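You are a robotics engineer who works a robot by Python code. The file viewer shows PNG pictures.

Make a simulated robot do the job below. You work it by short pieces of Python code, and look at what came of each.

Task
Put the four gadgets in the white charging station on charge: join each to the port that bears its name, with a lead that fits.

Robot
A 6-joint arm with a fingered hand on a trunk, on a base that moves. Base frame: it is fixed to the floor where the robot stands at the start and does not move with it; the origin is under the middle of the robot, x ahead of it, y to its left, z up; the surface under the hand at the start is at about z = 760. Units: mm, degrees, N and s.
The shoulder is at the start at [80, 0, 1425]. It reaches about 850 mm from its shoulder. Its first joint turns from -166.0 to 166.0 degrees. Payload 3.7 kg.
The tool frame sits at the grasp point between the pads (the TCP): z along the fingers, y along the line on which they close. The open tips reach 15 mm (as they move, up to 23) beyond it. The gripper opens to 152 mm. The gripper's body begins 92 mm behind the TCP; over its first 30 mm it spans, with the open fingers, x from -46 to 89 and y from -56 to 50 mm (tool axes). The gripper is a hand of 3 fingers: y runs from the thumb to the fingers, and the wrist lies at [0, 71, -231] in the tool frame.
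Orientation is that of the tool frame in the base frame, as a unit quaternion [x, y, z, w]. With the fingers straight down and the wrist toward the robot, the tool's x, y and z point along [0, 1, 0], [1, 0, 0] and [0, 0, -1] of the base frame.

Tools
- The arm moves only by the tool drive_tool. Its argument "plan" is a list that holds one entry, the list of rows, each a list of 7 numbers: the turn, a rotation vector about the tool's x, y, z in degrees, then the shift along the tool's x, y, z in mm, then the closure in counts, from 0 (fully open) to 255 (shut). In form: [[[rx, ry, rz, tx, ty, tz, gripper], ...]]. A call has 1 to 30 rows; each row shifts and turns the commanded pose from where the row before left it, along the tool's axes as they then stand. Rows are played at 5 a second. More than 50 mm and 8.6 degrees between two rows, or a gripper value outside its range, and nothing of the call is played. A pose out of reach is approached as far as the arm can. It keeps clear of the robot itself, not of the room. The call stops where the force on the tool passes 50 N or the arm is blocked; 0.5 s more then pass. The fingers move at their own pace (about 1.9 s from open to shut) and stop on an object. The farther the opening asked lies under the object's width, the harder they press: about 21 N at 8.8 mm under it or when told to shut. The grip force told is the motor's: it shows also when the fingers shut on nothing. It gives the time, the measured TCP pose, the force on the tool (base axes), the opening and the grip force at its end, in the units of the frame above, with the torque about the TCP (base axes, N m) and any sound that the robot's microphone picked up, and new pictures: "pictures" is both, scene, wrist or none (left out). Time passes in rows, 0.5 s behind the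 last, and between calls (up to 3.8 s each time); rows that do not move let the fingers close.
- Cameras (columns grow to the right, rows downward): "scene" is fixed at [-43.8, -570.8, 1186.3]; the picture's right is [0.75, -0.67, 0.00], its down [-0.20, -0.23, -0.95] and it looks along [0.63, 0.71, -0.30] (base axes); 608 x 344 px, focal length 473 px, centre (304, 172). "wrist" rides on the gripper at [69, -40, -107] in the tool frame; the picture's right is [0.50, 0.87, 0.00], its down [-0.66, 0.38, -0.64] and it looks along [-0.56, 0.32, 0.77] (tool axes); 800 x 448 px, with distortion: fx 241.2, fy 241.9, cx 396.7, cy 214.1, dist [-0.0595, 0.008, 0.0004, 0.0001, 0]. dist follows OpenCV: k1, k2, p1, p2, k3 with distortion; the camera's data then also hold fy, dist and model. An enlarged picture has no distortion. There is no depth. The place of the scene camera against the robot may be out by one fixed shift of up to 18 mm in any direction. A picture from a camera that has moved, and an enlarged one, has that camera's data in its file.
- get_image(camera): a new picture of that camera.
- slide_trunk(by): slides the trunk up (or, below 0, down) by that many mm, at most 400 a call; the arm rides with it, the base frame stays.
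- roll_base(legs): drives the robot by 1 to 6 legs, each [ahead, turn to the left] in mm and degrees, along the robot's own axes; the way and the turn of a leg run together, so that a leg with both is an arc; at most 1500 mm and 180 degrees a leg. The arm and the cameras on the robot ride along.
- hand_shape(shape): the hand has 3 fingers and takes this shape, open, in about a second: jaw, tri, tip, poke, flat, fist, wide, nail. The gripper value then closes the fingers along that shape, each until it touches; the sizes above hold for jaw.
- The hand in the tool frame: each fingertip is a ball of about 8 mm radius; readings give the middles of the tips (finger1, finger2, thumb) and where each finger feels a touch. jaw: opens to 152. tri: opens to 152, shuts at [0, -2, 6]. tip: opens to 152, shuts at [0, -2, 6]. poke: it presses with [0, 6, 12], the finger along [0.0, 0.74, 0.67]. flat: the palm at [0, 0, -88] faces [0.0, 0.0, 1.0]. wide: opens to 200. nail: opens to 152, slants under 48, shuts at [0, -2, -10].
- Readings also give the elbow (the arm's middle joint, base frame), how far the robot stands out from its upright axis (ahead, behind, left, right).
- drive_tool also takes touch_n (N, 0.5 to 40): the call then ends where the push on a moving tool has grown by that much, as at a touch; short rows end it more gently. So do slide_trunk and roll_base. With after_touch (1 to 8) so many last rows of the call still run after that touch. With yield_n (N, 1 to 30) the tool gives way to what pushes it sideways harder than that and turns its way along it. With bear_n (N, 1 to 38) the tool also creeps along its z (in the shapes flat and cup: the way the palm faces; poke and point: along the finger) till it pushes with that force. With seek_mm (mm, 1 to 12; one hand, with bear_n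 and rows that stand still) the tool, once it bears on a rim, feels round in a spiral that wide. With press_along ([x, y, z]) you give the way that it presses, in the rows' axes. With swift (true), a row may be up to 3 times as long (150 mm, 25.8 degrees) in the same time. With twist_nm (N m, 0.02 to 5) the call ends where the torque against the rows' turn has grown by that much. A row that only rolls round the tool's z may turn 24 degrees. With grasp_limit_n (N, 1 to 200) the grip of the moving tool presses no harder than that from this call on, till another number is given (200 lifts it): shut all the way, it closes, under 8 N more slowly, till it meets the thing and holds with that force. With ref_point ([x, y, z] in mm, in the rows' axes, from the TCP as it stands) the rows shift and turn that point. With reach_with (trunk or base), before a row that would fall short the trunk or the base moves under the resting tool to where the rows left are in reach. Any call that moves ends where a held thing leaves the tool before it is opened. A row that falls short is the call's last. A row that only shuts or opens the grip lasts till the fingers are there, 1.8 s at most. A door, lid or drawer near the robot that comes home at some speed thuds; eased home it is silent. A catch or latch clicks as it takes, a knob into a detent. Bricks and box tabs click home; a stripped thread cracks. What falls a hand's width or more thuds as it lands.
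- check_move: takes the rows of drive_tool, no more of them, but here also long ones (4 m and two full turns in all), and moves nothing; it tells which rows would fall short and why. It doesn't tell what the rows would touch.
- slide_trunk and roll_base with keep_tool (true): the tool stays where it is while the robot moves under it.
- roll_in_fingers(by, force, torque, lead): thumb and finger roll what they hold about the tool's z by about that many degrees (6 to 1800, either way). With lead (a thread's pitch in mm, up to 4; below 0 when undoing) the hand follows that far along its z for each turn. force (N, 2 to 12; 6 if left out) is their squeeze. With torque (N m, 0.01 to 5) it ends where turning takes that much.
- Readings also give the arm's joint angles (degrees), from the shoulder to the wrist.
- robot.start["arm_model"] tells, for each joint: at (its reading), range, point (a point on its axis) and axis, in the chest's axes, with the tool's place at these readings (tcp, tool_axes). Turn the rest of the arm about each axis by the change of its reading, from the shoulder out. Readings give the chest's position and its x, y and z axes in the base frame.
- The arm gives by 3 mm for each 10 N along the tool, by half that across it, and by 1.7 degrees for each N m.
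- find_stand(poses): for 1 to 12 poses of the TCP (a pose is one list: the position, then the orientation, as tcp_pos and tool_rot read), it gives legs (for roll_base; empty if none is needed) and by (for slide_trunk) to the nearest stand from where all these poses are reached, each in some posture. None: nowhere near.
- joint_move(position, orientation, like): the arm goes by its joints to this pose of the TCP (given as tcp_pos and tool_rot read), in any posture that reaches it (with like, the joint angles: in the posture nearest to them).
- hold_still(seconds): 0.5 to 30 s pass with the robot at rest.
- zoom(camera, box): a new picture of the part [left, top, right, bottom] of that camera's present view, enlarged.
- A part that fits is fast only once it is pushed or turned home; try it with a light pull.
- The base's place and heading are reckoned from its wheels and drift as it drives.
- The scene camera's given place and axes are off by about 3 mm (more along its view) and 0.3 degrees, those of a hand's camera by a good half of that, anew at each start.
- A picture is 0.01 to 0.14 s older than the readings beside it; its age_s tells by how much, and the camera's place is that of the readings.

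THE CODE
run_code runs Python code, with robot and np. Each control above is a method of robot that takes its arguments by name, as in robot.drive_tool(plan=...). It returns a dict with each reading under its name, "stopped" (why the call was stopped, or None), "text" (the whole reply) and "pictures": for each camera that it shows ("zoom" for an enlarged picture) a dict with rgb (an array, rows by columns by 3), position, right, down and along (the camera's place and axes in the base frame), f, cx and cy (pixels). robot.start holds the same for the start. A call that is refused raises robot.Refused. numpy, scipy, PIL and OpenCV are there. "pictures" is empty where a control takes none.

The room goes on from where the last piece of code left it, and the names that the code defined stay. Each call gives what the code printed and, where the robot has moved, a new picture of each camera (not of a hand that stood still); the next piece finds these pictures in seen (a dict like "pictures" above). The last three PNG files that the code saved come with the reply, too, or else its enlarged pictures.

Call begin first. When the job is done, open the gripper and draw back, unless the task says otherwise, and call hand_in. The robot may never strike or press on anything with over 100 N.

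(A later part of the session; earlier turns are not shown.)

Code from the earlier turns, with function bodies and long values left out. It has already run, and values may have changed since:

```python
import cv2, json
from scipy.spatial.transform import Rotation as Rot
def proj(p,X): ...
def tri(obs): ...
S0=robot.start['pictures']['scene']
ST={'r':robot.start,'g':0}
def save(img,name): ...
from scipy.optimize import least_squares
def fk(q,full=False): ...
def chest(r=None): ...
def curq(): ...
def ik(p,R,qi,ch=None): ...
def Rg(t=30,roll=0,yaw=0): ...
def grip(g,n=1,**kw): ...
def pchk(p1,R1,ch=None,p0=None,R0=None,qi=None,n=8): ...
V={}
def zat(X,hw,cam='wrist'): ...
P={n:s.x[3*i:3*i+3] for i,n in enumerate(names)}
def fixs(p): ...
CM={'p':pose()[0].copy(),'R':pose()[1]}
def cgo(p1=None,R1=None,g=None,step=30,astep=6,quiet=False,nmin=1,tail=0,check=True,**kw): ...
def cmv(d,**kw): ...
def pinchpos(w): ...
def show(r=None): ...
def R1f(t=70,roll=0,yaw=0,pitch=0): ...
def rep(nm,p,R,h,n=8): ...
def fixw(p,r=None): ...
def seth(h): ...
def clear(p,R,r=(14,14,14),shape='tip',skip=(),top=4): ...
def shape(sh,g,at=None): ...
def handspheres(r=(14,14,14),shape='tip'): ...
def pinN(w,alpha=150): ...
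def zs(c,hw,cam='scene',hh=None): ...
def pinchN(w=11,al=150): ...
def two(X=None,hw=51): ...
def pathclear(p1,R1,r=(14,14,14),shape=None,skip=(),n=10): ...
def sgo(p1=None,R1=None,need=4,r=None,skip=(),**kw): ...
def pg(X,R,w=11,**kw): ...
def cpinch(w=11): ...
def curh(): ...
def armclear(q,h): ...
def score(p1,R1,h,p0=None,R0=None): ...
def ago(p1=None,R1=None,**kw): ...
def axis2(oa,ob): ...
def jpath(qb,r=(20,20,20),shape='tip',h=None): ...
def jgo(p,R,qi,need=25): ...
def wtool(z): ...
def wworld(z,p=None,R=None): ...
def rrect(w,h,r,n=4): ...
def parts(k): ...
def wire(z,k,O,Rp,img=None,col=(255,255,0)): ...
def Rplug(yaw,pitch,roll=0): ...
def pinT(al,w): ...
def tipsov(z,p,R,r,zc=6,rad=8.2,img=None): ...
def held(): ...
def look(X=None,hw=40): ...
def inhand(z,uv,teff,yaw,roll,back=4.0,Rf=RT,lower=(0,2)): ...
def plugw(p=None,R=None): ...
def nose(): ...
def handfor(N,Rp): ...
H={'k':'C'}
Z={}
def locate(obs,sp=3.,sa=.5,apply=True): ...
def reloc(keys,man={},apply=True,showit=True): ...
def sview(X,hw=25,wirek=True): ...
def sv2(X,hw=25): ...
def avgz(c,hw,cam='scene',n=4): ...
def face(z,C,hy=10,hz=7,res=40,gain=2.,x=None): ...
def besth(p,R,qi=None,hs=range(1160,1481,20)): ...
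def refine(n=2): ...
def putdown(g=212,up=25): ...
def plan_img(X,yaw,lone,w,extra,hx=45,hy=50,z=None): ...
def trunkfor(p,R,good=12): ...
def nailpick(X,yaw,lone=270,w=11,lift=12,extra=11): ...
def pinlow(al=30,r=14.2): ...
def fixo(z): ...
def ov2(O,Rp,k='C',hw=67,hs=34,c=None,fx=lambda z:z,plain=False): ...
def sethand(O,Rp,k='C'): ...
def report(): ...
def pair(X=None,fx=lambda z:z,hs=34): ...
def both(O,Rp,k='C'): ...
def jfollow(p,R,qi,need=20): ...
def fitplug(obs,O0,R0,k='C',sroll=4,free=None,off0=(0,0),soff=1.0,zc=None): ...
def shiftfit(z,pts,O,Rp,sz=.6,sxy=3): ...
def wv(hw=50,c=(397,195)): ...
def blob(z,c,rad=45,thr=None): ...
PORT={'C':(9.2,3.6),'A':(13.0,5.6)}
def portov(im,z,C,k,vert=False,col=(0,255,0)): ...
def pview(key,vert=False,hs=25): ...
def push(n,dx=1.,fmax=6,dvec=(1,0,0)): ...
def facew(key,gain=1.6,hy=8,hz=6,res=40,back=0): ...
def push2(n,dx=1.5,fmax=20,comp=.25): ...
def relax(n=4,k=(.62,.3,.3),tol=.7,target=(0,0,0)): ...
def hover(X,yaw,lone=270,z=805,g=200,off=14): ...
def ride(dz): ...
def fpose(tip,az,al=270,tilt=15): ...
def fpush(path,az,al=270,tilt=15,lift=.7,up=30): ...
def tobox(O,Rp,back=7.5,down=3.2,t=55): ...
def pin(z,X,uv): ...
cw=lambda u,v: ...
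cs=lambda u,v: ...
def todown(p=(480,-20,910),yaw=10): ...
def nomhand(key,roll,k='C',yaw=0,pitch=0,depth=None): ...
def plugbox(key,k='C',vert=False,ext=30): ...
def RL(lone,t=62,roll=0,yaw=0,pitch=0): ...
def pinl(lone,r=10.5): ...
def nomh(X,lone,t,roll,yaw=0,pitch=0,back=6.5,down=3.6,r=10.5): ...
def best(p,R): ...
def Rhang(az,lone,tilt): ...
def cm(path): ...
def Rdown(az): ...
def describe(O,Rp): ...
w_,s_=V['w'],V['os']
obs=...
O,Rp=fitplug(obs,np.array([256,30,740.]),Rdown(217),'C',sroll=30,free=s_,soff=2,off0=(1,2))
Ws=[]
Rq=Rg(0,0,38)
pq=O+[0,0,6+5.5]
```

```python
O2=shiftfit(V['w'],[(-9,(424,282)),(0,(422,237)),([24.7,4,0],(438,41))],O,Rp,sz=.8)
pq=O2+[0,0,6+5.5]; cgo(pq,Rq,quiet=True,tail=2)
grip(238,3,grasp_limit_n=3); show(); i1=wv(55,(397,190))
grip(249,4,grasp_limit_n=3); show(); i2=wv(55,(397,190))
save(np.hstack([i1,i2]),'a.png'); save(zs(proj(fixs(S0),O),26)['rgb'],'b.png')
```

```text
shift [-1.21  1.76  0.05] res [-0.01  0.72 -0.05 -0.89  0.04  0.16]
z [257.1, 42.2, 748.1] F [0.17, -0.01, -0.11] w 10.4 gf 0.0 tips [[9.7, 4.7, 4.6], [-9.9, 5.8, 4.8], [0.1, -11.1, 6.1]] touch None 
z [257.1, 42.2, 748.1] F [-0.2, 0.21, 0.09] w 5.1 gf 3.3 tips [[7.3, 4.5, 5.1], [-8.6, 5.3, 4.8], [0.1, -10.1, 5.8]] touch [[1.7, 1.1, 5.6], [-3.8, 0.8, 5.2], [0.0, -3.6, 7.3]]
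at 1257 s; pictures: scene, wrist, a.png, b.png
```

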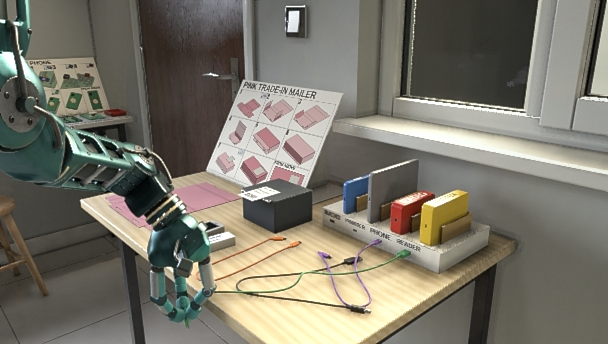

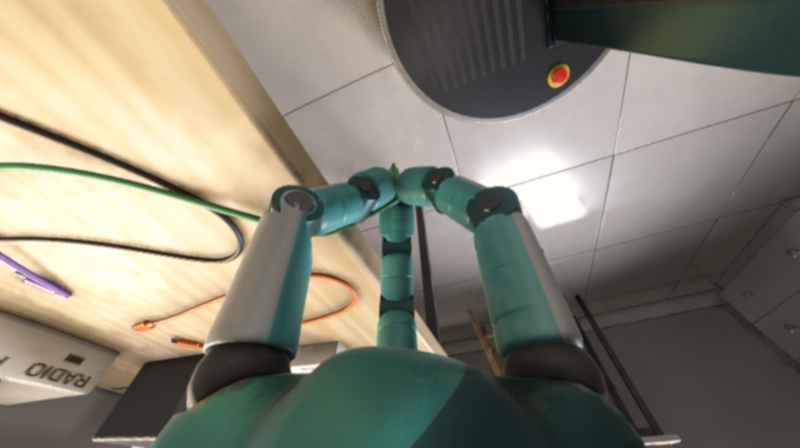

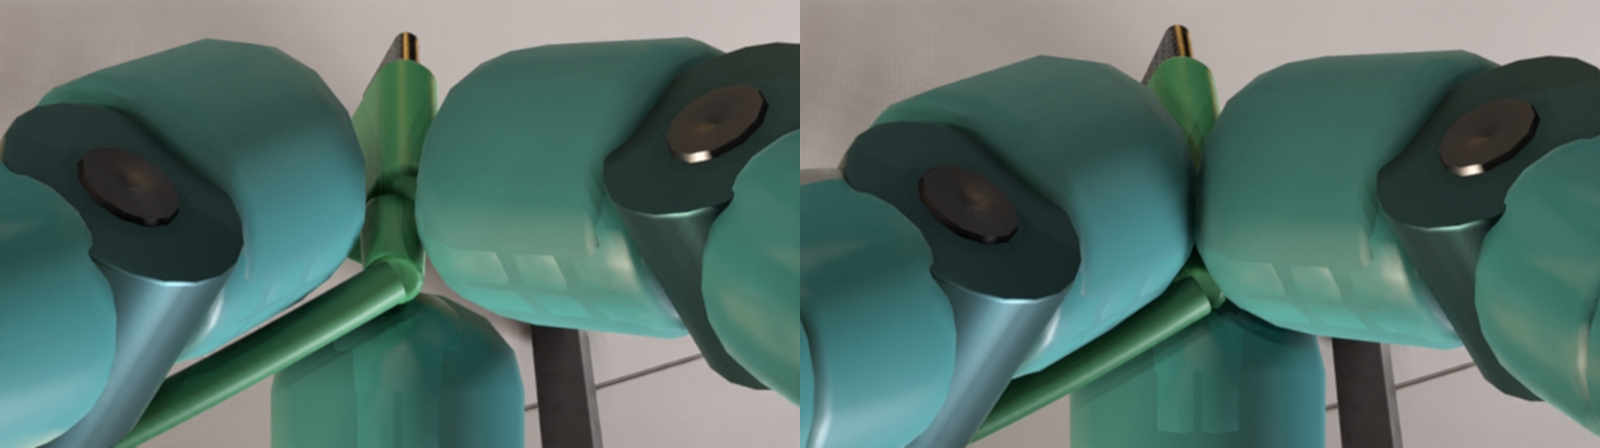

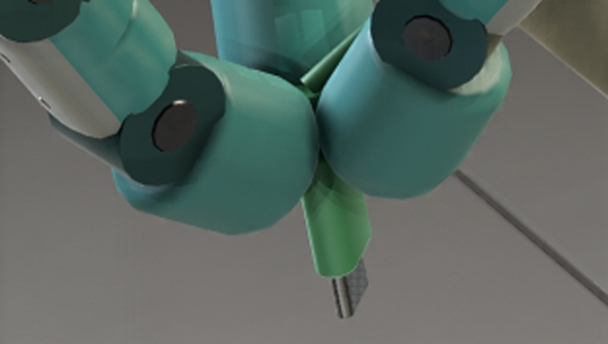

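```python
grip(255,3,grasp_limit_n=6); show(); i1=wv(55,(397,190))
cmv([2,0,45],step=6,quiet=True); held()
sgo([330,40,830],Rg(0,0,10),step=10,astep=4); held()
sgo([420,40,890],Rg(0,0,-40),step=12,astep=5,tail=2); held(); show(); i2=wv(55,(397,190))
save(np.hstack([i1,i2]),'a.png'); print(curq(),curh())
```

```text
z [257.1, 42.2, 748.1] F [0.15, -0.36, -0.15] w 5.6 gf 5.3 tips [[7.1, 4.1, 4.8], [-8.6, 5.3, 4.9], [-0.5, -9.2, 4.1]] touch [[2.2, 0.2, 6.2], [-3.3, 1.2, 6.3], [0.0, -3.4, 6.3]] 
Traceback (most recent call last):
  File "code269", line 4, in <module>
    sgo([420,40,890],Rg(0,0,-40),step=12,astep=5,tail=2); held(); show(); i2=wv(55,(397,190))
    ~~~^^^^^^^^^^^^^^^^^^^^^^^^^^^^^^^^^^^^^^^^^^^^^^^^^
  File "code64", line 13, in sgo
    return cgo(p1,R1,**kw)
  File "code28", line 10, in cgo
    if me>0.5 or mm<0.5: raise Exception(f'unreachable {q} {mm} {me}')
                         ^^^^^^^^^^^^^^^^^^^^^^^^^^^^^^^^^^^^^^^^^^^^^
Exception: unreachable [ -12.32   19.08   67.3   -26.12 -115.    -44.34] 1.4210854715202004e-14 41.0620950361802
at 1262 s; pictures: scene, wrist, 1693_zoom.png
```

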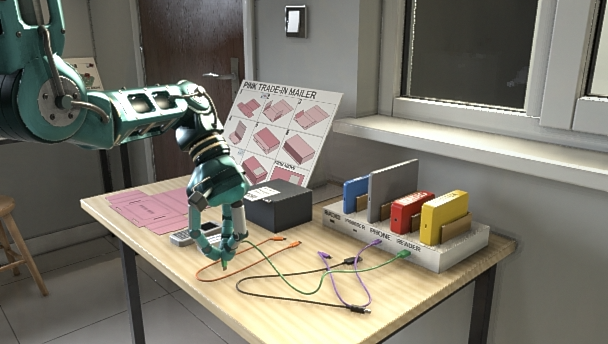

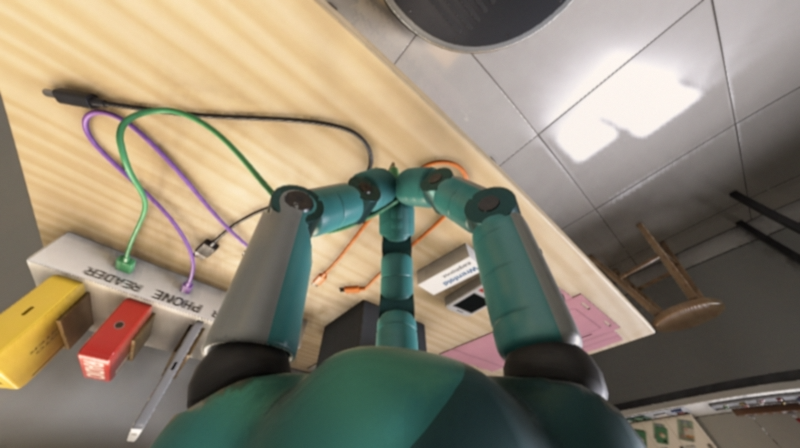

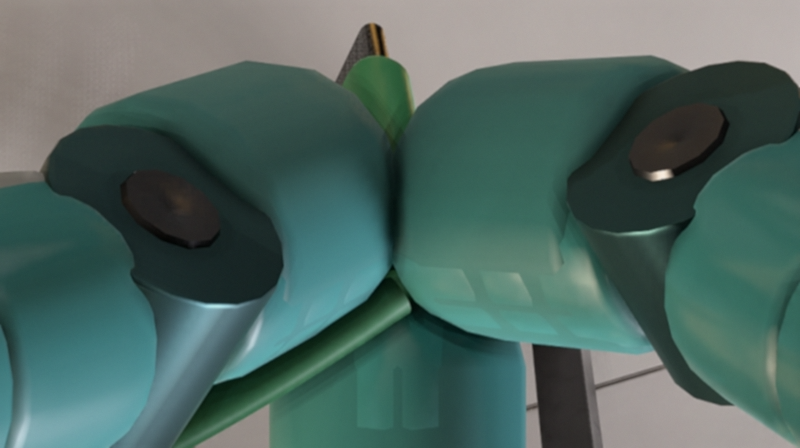

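```python
def jprint(p,R,qi,anchor):
    q,e=ik(np.array(p,float),R,qi); qa=curq(); cp,cR=chest(); print('goal',q.round(),e)
    for s_ in np.linspace(0,1,9):
        a,B=fk(qa+(q-qa)*s_); X=a+cp; Rr=Rot.from_matrix(B)
        print((X).round(),'z',Rr.apply([0,0,1]).round(2),'gap',Rr.apply([-.866,-.5,0]).round(2),'lead',round(np.linalg.norm(X-anchor)),clear(X,Rr,(10,10,10),'tip',top=1))
    return q
AN=np.array([604,-114,782.]); print(curq(),curh())
q=jprint([500,0,900],RL(0,75),[16,8,61,104,-59,-25],AN)
```

```text
[-24.3  -5.6  92.9 -38.7 -96.9 -77.4] 1451.3
goal [ 20.  -8.  71.  93. -59. -15.] 2.1950520003880062e-13
[331.  38. 830.] z [-0.  0. -1.] gap [ 0.94 -0.34 -0.  ] lead 316 [(53.9, 'table', 'th0')]
[326.  79. 806.] z [ 0.01  0.28 -0.96] gap [ 0.86 -0.49 -0.14] lead 340 [(27.6, 'table', 'th0')]
[332. 120. 801.] z [ 0.1   0.52 -0.85] gap [ 0.72 -0.62 -0.3 ] lead 360 [(21.0, 'table', 'th0')]
[352. 151. 812.] z [ 0.25  0.68 -0.69] gap [ 0.52 -0.69 -0.5 ] lead 367 [(18.6, 'ear', 'th0')]
[384. 164. 834.] z [ 0.45  0.73 -0.51] gap [ 0.28 -0.66 -0.7 ] lead 359 [(26.3, 'ear', 'th1')]
[422. 154. 860.] z [ 0.66  0.66 -0.36] gap [ 0.03 -0.51 -0.86] lead 333 [(50.4, 'ear', 'th1')]
[460. 120. 883.] z [ 0.84  0.48 -0.26] gap [-0.16 -0.23 -0.96] lead 293 [(46.1, 'label', 'th0')]
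[488.  66. 897.] z [ 0.94  0.24 -0.22] gap [-0.26  0.13 -0.96] lead 243 [(78.8, 'label', 'th1')]
[500.   0. 900.] z [ 0.97 -0.   -0.26] gap [-0.22  0.5  -0.84] lead 194 [(99.9, 'table', 'f22')]
at 1262 s; pictures: none, as the robot has not moved
```

```python
ride(26); held()
sgo([360,-50,875],Rg(8,0,10),step=12,astep=5); held()
q=jprint([500,-30,915],RL(0,75),[16,8,61,104,-59,-25],AN)
```

```text
goal [ 27.  -4.  65.  90. -65. -17.] 3.4426135461142873e-13
[359. -50. 875.] z [ 0.14  0.03 -0.99] gap [ 0.93 -0.34  0.12] lead 269 [(97.6, 'table', 'f10')]
[365.  -1. 849.] z [ 0.21  0.3  -0.93] gap [ 0.84 -0.54  0.02] lead 273 [(70.6, 'table', 'th0')]
[377.  42. 842.] z [ 0.32  0.5  -0.8 ] gap [ 0.7  -0.7  -0.16] lead 282 [(61.9, 'table', 'th0')]
[396.  72. 850.] z [ 0.47  0.61 -0.64] gap [ 0.5  -0.78 -0.38] lead 287 [(63.0, 'table', 'th1')]
[422.  84. 867.] z [ 0.63  0.62 -0.47] gap [ 0.26 -0.74 -0.62] lead 282 [(73.9, 'table', 'th2')]
[449.  78. 886.] z [ 0.78  0.53 -0.33] gap [ 0.03 -0.56 -0.83] lead 267 [(88.1, 'label', 'th0')]
[474.  53. 902.] z [ 0.9   0.37 -0.25] gap [-0.16 -0.26 -0.95] lead 244 [(99.0, 'box', 'th0')]
[492.  16. 913.] z [ 0.96  0.18 -0.23] gap [-0.25  0.12 -0.96] lead 216 [(119.3, 'box', 'th1')]
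[500. -30. 915.] z [ 0.97 -0.   -0.26] gap [-0.22  0.5  -0.84] lead 189 [(114.9, 'table', 'f22')]
at 1265 s; pictures: scene, wrist
```

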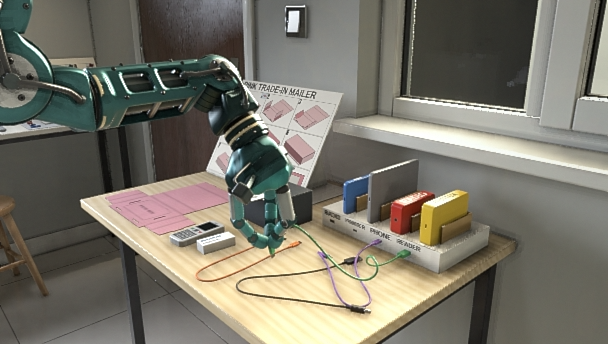

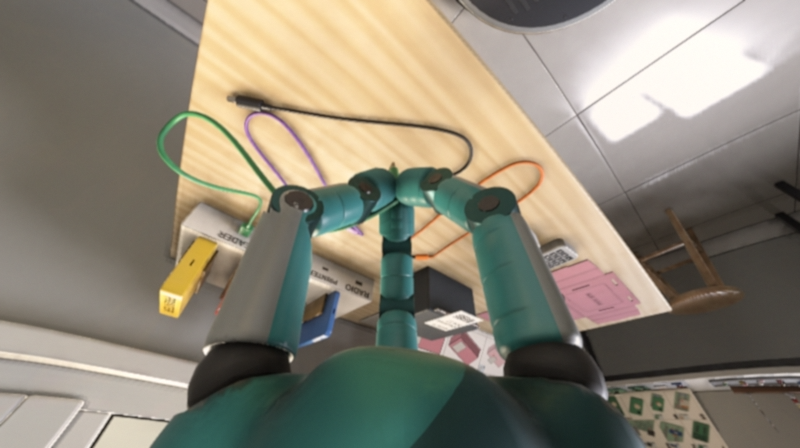

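```python
jfollow([500,-30,915],RL(0,75),[16,8,61,104,-59,-25],need=30); held(); show()
save(np.hstack([i1,wv(55,(397,190))]),'a.png')
```

```text
jpath [ 27.  -4.  65.  90. -65. -17.] (((56.2, 'table', 'th0'), 246, [377.0, 42.0, 842.0]), 153, 842.0)
q [ 27.4  -4.3  65.2  90.2 -65.8 -17.4] miss [ 0.5 -1.2  0.6] []
z [500.5, -31.2, 915.6] F [0.0, -0.04, 0.01] w 5.6 gf 6.3 tips [[7.1, 4.1, 4.8], [-8.6, 5.3, 4.9], [-0.5, -9.2, 4.1]] touch [[1.7, 0.5, 5.7], [-3.6, 0.6, 5.7], [0.2, -2.5, 6.6]]
at 1275 s; pictures: scene, wrist, a.png
```

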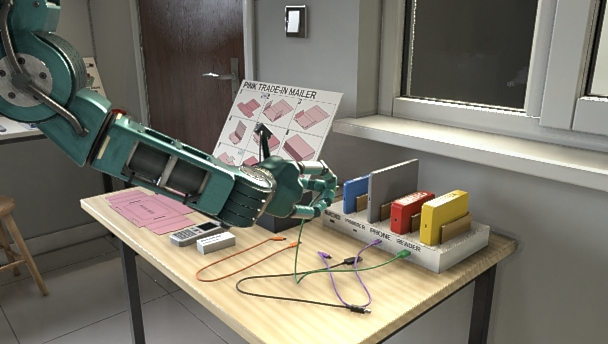

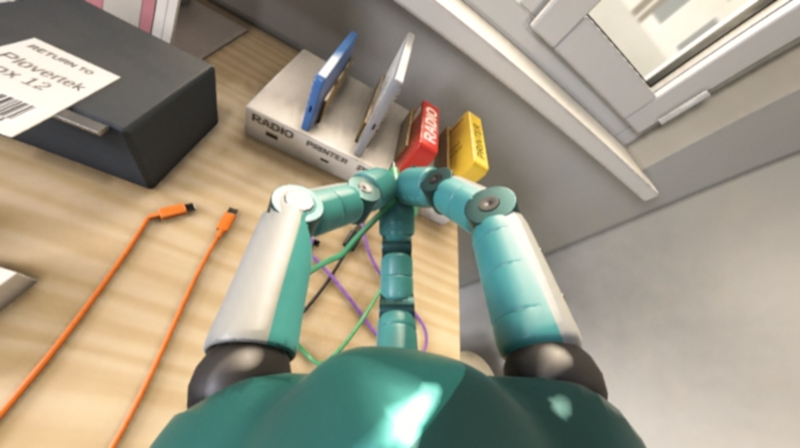

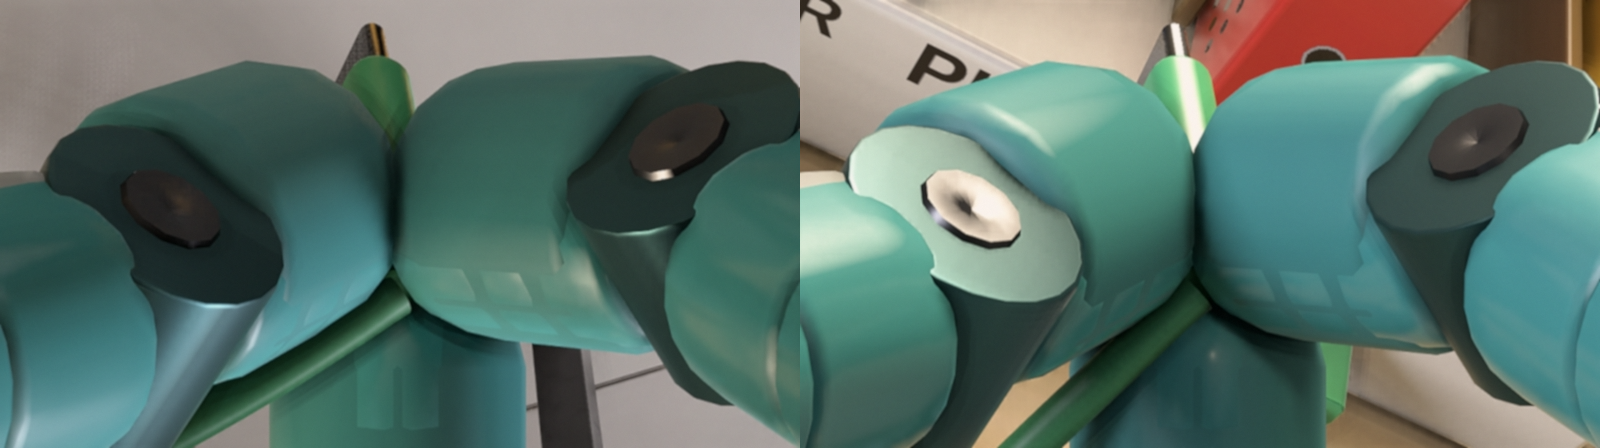

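```python
seth(1340); held()
ago([540,-15,875],RL(0,86),step=10,astep=3); held()
ago([582,-15,858],RL(0,90),step=8,astep=3,tail=2); held(); refine(1); print(curq(),curh())
reloc(['grey','blue','red'],apply=False)
V['w']=wworld(zs([397,175],45,'wrist')); V['os']=fixs(zs(proj(fixs(S0),CM['p']+[32,0,0]),22))
save(V['w']['rgb'],'a.png'); save(cv2.resize(V['os']['rgb'],None,fx=1.5,fy=1.5,interpolation=cv2.INTER_CUBIC),'b.png')
```

```text
refine [ 0.3  -0.07 -1.43] [ 0.32  0.32 -0.49]
[ 17.3   4.8  59.2 105.9 -60.5 -29.7] 1341.2
grey [400. 226.] (array([388.5, 272.4]), [87, 107, 3343])
blue [405. 228.] (array([402.3, 266.8]), [68, 114, 4530])
red [397. 225.] None
locate [ 0.84  0.53  2.63 -0.35 -0.03  0.19] res mm [ 0.03 -0.1  -0.03  0.08]
at 1282 s; pictures: scene, wrist, loc.png, a.png, b.png
```

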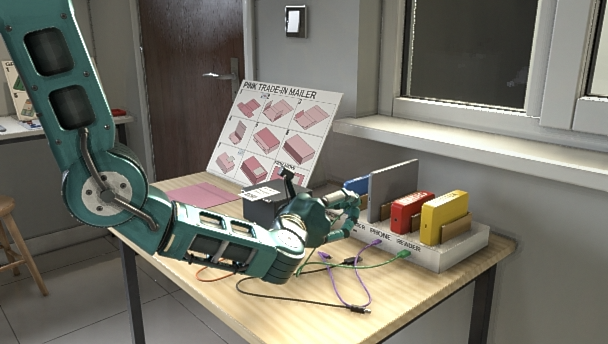

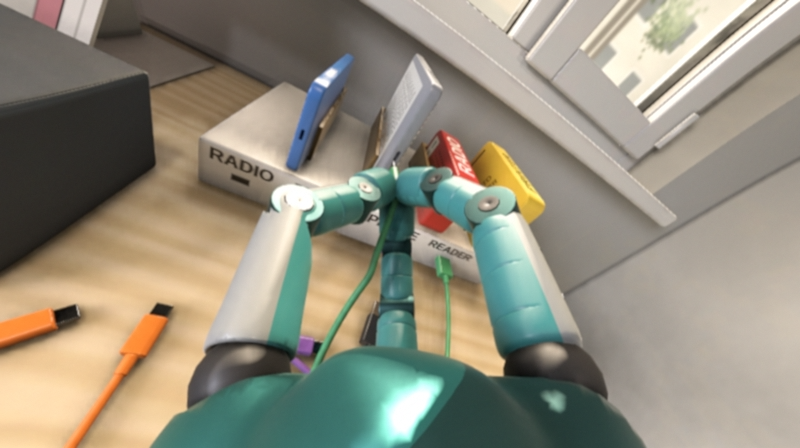

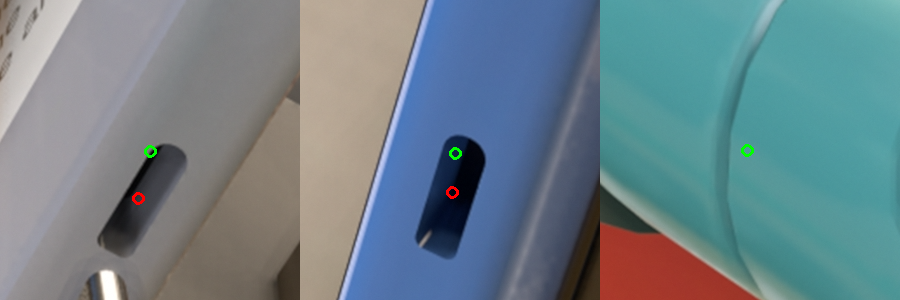

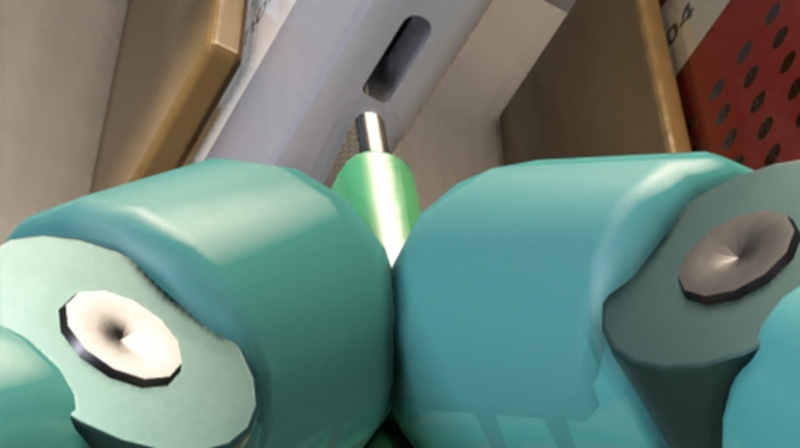

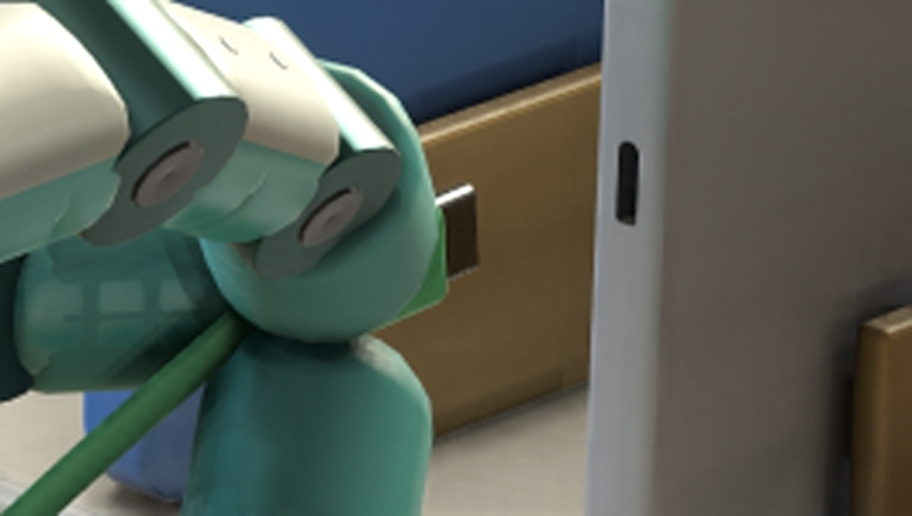

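```python
C=P['grey']
locate([(Z['grey'],C,(392,274)),(Z['blue'],P['blue'],(401,270))])
w_=wworld(zs([397,175],45,'wrist')); w_=pin(w_,C,(397,58)); k=1/1.5; s_=pin(V['os'],C,np.array([627,184])*k)
def fitp2(obs,O0,R0,k='C',tipw=.6,back=6,sroll=6):
    tc=CM['p']+CM['R'].apply(np.mean(ST['r']['fingertips'],0))
    def f(x):
        R=R0*Rot.from_rotvec(np.radians(x[3:6])); O=O0+x[:3]; r=[]
        for z,pt_,uv in obs:
            X=O+R.apply([pt_,0,0] if np.isscalar(pt_) else pt_); dep=(X-z['position'])@z['along']; r+=list((proj(z,X)-uv)*dep/z['f']/.25)
        e=R.inv().apply(tc-O)-[-back,0,0]
        return np.r_[r,e[0]/2,e[1:]/tipw,x[3]/sroll]
    s=least_squares(f,np.zeros(6)); print('res',(s.fun[:-4]*.25).round(2),'tips',(s.fun[-4:-1]*[2,tipw,tipw]).round(2))
    O,R=O0+s.x[:3],R0*Rot.from_rotvec(np.radians(s.x[3:6])); e=R.as_euler('ZYX',degrees=True); print('O',O.round(1),'yaw %.1f pitch %.1f roll %.1f'%(e[0],-e[1],e[2])); return O,R
obs=[(w_,[24.7,4.15,0],(369,112)),(w_,[18,5.1,0],(377,153)),
     (s_,[24.7,4.15,.3],np.array([469,185])*k),(s_,[24.7,-3.6,1.1],np.array([478,267])*k),(s_,[18,-4.4,2.4],np.array([446,297])*k)]
O,Rp=fitp2(obs,CM['p']+[11,0,0],Rplug(0,0,90))
def two(w_,s_,O,Rp,k='C',C=None,vert=True):
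    a=wire(w_,k,O,Rp); b=wire(s_,k,O,Rp)
    if C is not None and k in PORT: a=portov(a,w_,C,k,vert); b=portov(b,s_,C,k,vert)
    save(np.hstack([a,cv2.resize(b,(792,448),interpolation=cv2.INTER_CUBIC)]),'a.png')
two(w_,s_,O,Rp,'C',C)
```

```text
locate [ 1.49  0.65  2.35 -0.27 -0.03  0.14] res mm [ 0.01 -0.08 -0.01  0.06]
pin [-0.   -0.08]
pin [ 0.15 -0.12]
res [-0.06 -0.01  0.35 -0.34 -0.15  0.25 -0.08  0.12  0.06 -0.05] tips [-1.55  0.61  0.3 ]
O [595.9 -13.5 857.4] yaw 5.7 pitch -1.3 roll 84.5
at 1282 s; pictures: a.png
```

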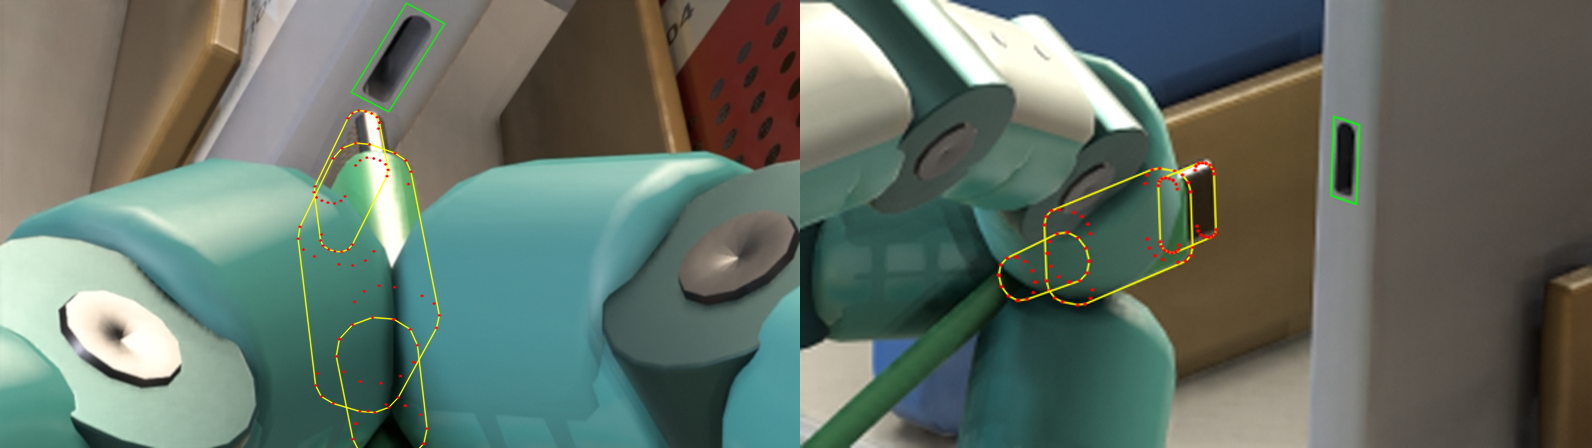

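```python
H.update(k='C',O=CM['R'].inv().apply(O-CM['p']),R=CM['R'].inv()*Rp)
p1,R1=handfor(C+[-5,0,0],Rplug(0,0,90)); print(p1,pchk(p1,R1),clear(p1+[12,0,0],R1,(10,10,10),'tip',top=3))
sgo(p1+[-8,0,0],R1,step=4,astep=2,tail=1); sgo(p1,R1,step=2,touch_n=1.5,tail=0); grip(255,2); show()
pview('grey',vert=True,hs=18)
```

```text
[596.9  -14.8  859.09] (array([ 12.17,   6.44,  55.03, 118.69, -54.76, -35.36]), np.float64(45.30857494728146), np.float64(4.5319381963195406e-13)) [(12.5, 'grey', 'th0'), (13.5, 'grey', 'f20'), (13.9, 'grey', 'f10')]
z [595.0, -16.4, 856.5] F [-0.24, -0.14, -0.16] w 5.6 gf 5.9 tips [[7.1, 4.1, 4.8], [-8.6, 5.3, 4.9], [-0.5, -9.2, 4.1]] touch [[2.1, 0.6, 6.4], [-3.2, 0.3, 5.7], [-1.0, -2.5, 7.1]]
at 1285 s; pictures: scene, wrist, a.png
```

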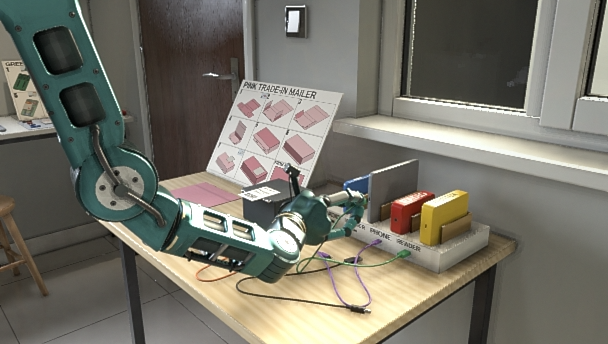

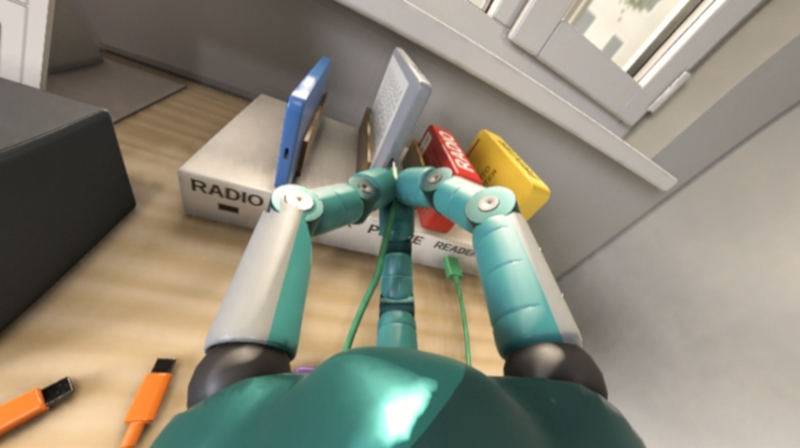

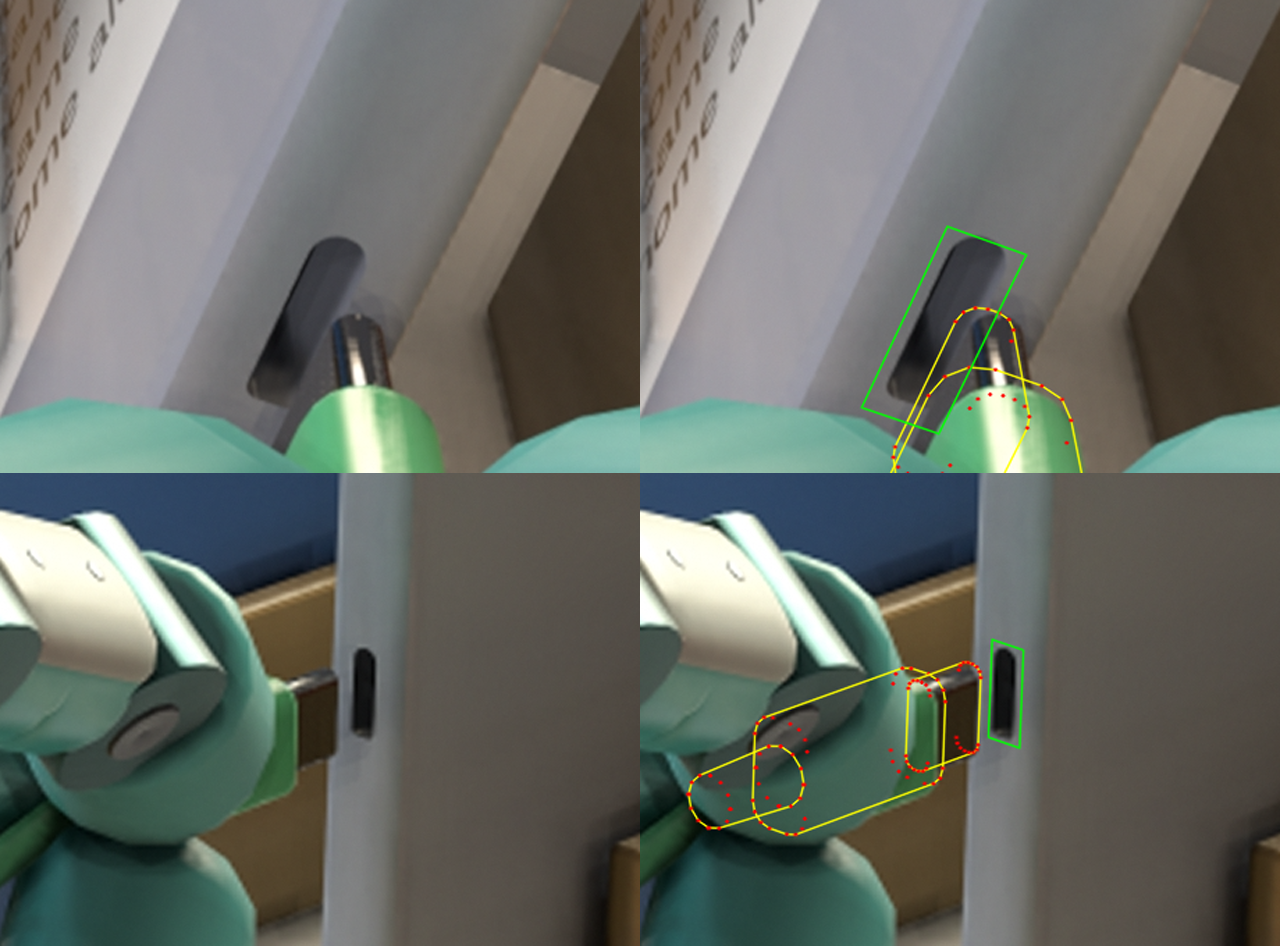

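```python
def reloff(sw,ss,nw,ns):
    w_=pin(V['w'],C,cw(*sw)); s_=pin(V['os'],C,cs(*ss))
    X,res=tri([(w_,*cw(*nw)),(s_,*cs(*ns))]); print('nose - socket',(X-C).round(2),res.round(2)); return X-C
d=reloff((339,237),(366,648),(358,314),(326,669))
cmv([0,-d[1],-d[2]],quiet=True,tail=1); push(3,1,1); pview('grey',vert=True,hs=18)
```

```text
pin [-1.54  3.99]
pin [-0.06  3.98]
nose - socket [-5.75 -0.41 -0.32] [0.08 0.08]
0 p [595.7, -16.0, 856.8] F [0.15 0.23 0.13] w 5.6 gf 6.7  {}
1 p [597.1, -15.0, 856.8] F [ 0.08 -0.05 -0.01] w 5.6 gf 6.1  {}
2 p [597.8, -14.3, 856.4] F [-0.01 -0.31 -0.3 ] w 5.6 gf 6.2  {}
at 1288 s; pictures: scene, wrist, a.png
```

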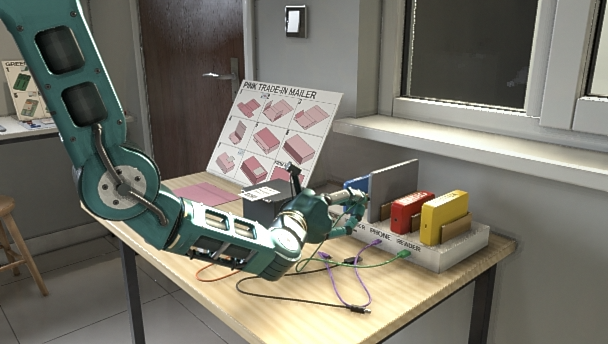

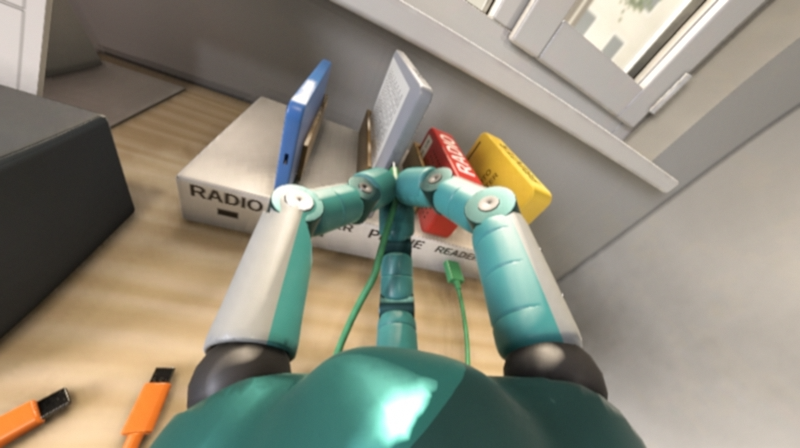

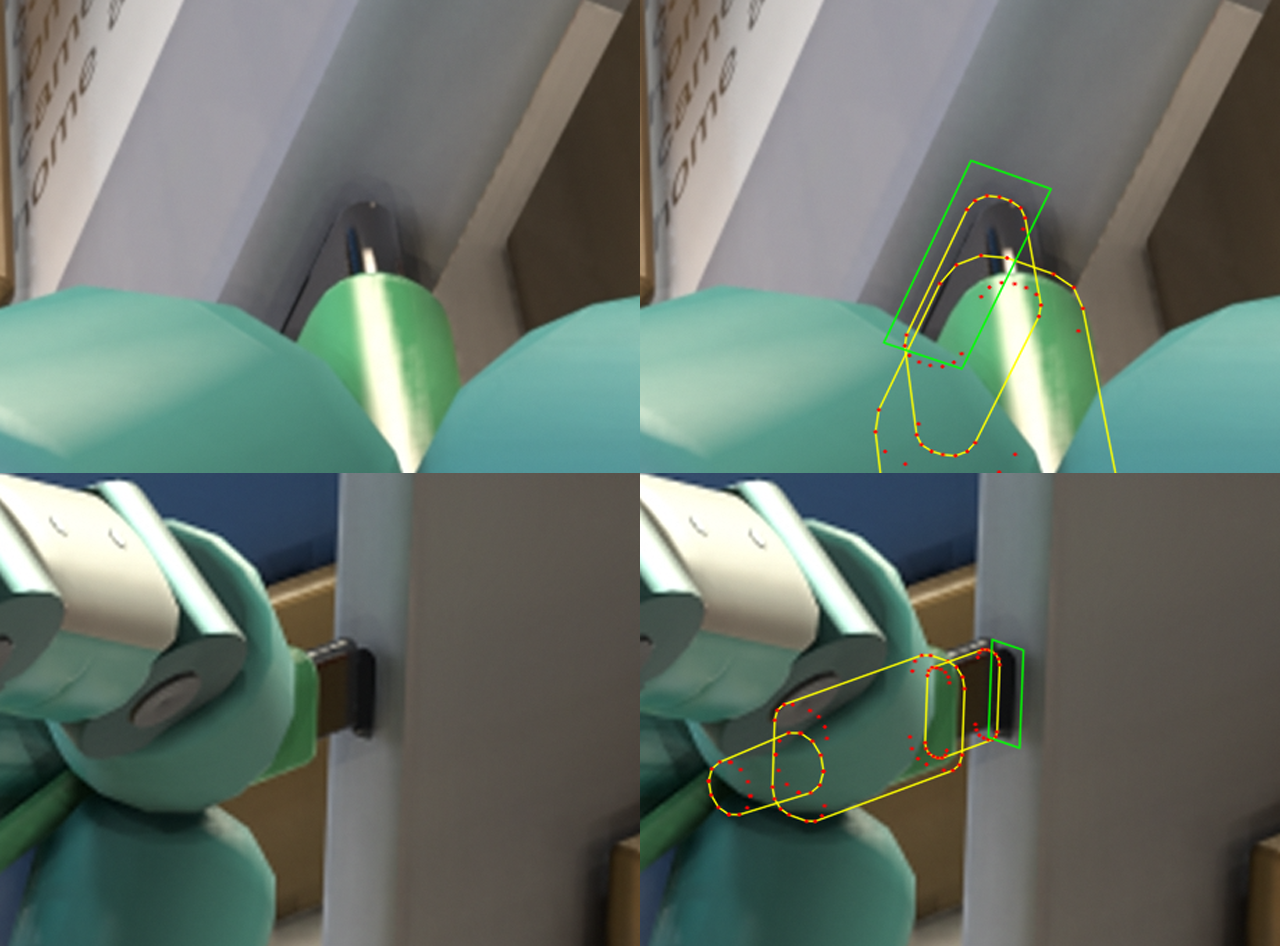

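```python
cmv([0,0,-1.3],quiet=True,tail=4); show(); pview('grey',vert=True,hs=18)
```

```text
z [599.3, -16.4, 855.7] F [-0.11, 0.0, -0.11] w 5.6 gf 5.8 tips [[7.1, 4.1, 4.8], [-8.6, 5.3, 4.9], [-0.5, -9.2, 4.1]] touch [[1.9, 1.6, 6.0], [-3.2, 1.6, 6.3], [-0.9, -2.7, 6.2]]
at 1289 s; pictures: scene, wrist, a.png
```

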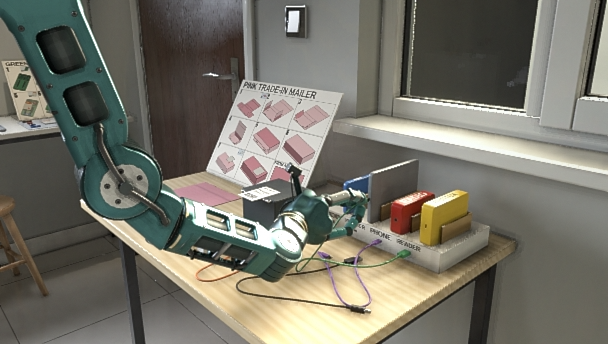

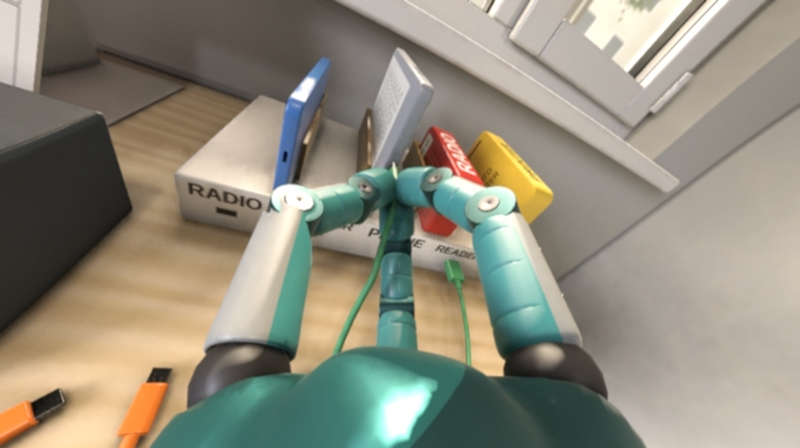

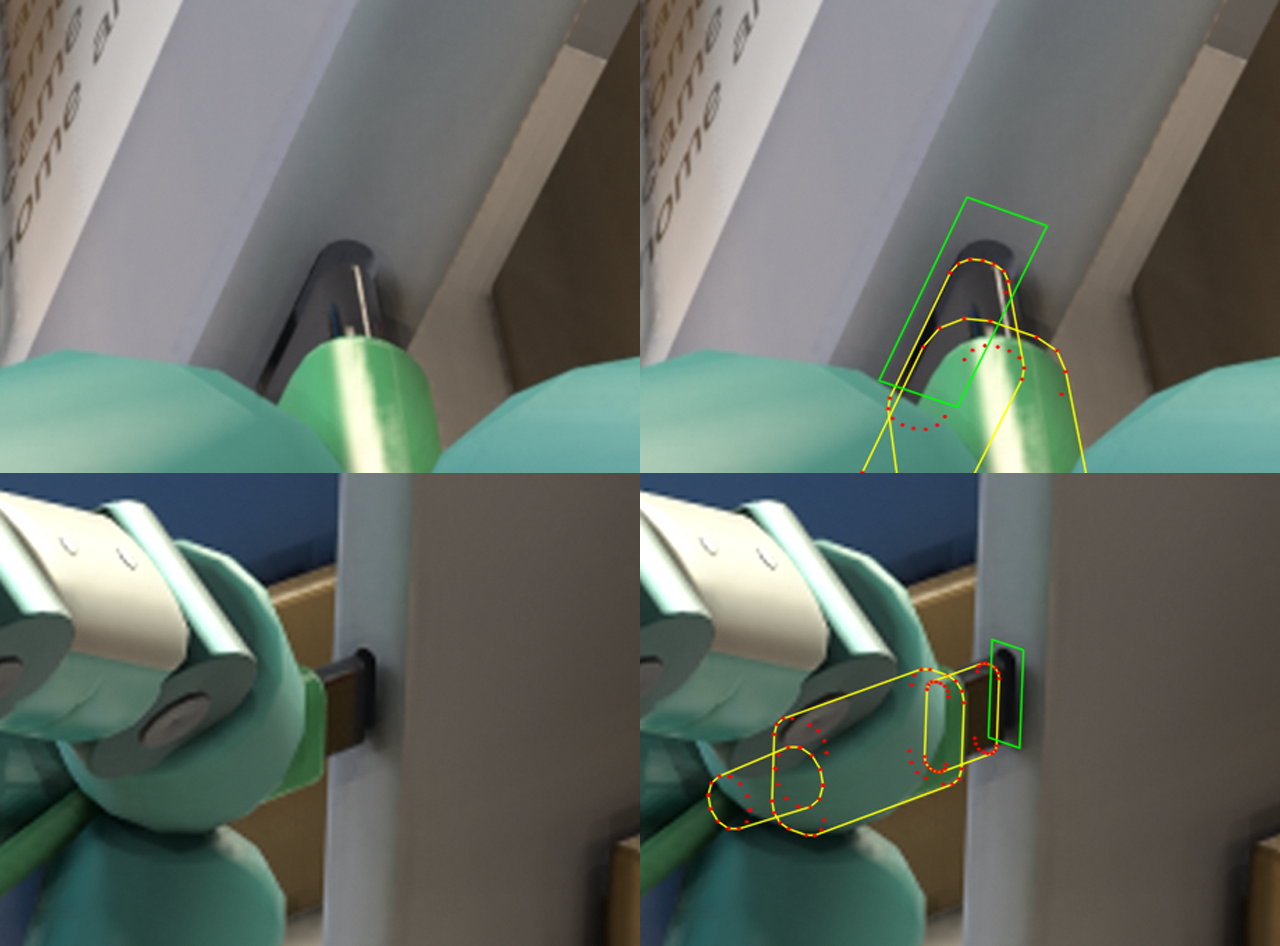

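```python
push(6,.8,1.5); pview('grey',vert=True,hs=18)
```

```text
0 p [599.9, -14.3, 854.9] F [-0.74 -0.22 -0.38] w 5.6 gf 5.9  {}
1 p [600.9, -15.2, 856.2] F [-1.38  0.31 -0.12] w 5.6 gf 5.9  {}
2 p [600.9, -15.3, 856.2] F [-1.45 -0.22  0.07] w 5.6 gf 6.2  {}
3 p [600.9, -15.3, 856.2] F [-1.68 -0.14 -0.37] w 5.6 gf 6.1  {}
at 1293 s; pictures: scene, wrist, a.png
```

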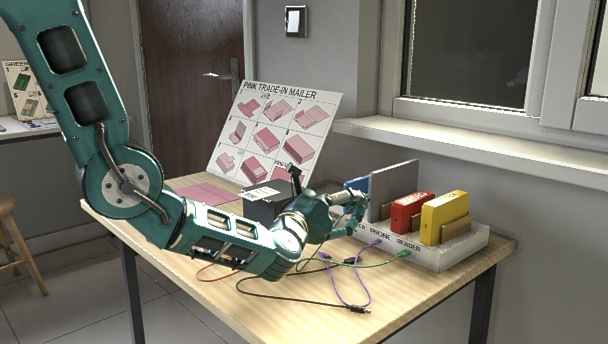

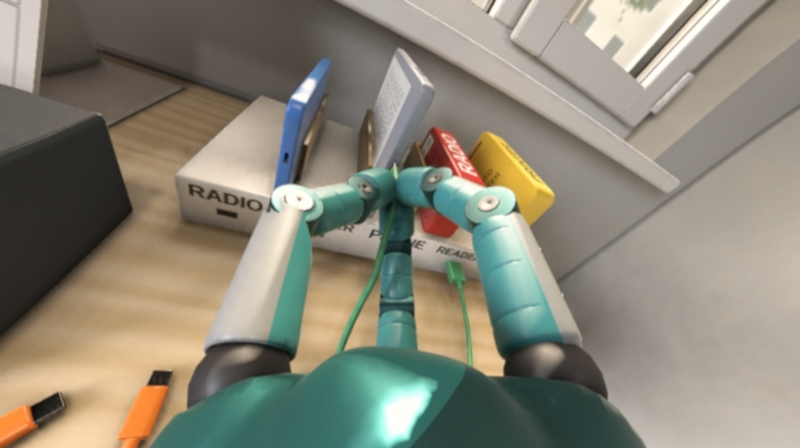

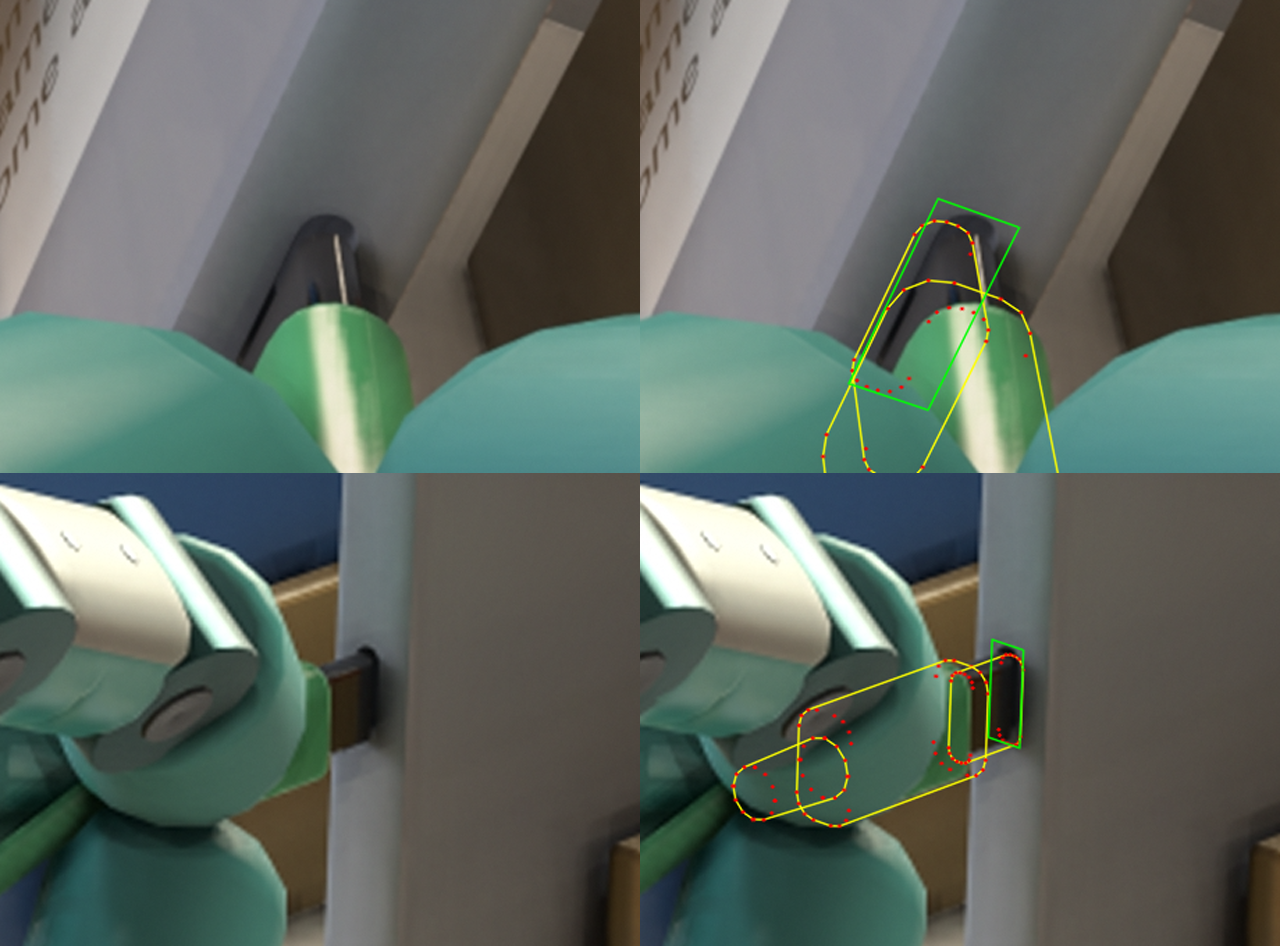

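```python
z=zs([440,205],62); save(cv2.resize(z['rgb'],None,fx=2,fy=2,interpolation=cv2.INTER_CUBIC),'a.png')
```

```text
at 1293 s; pictures: a.png
```

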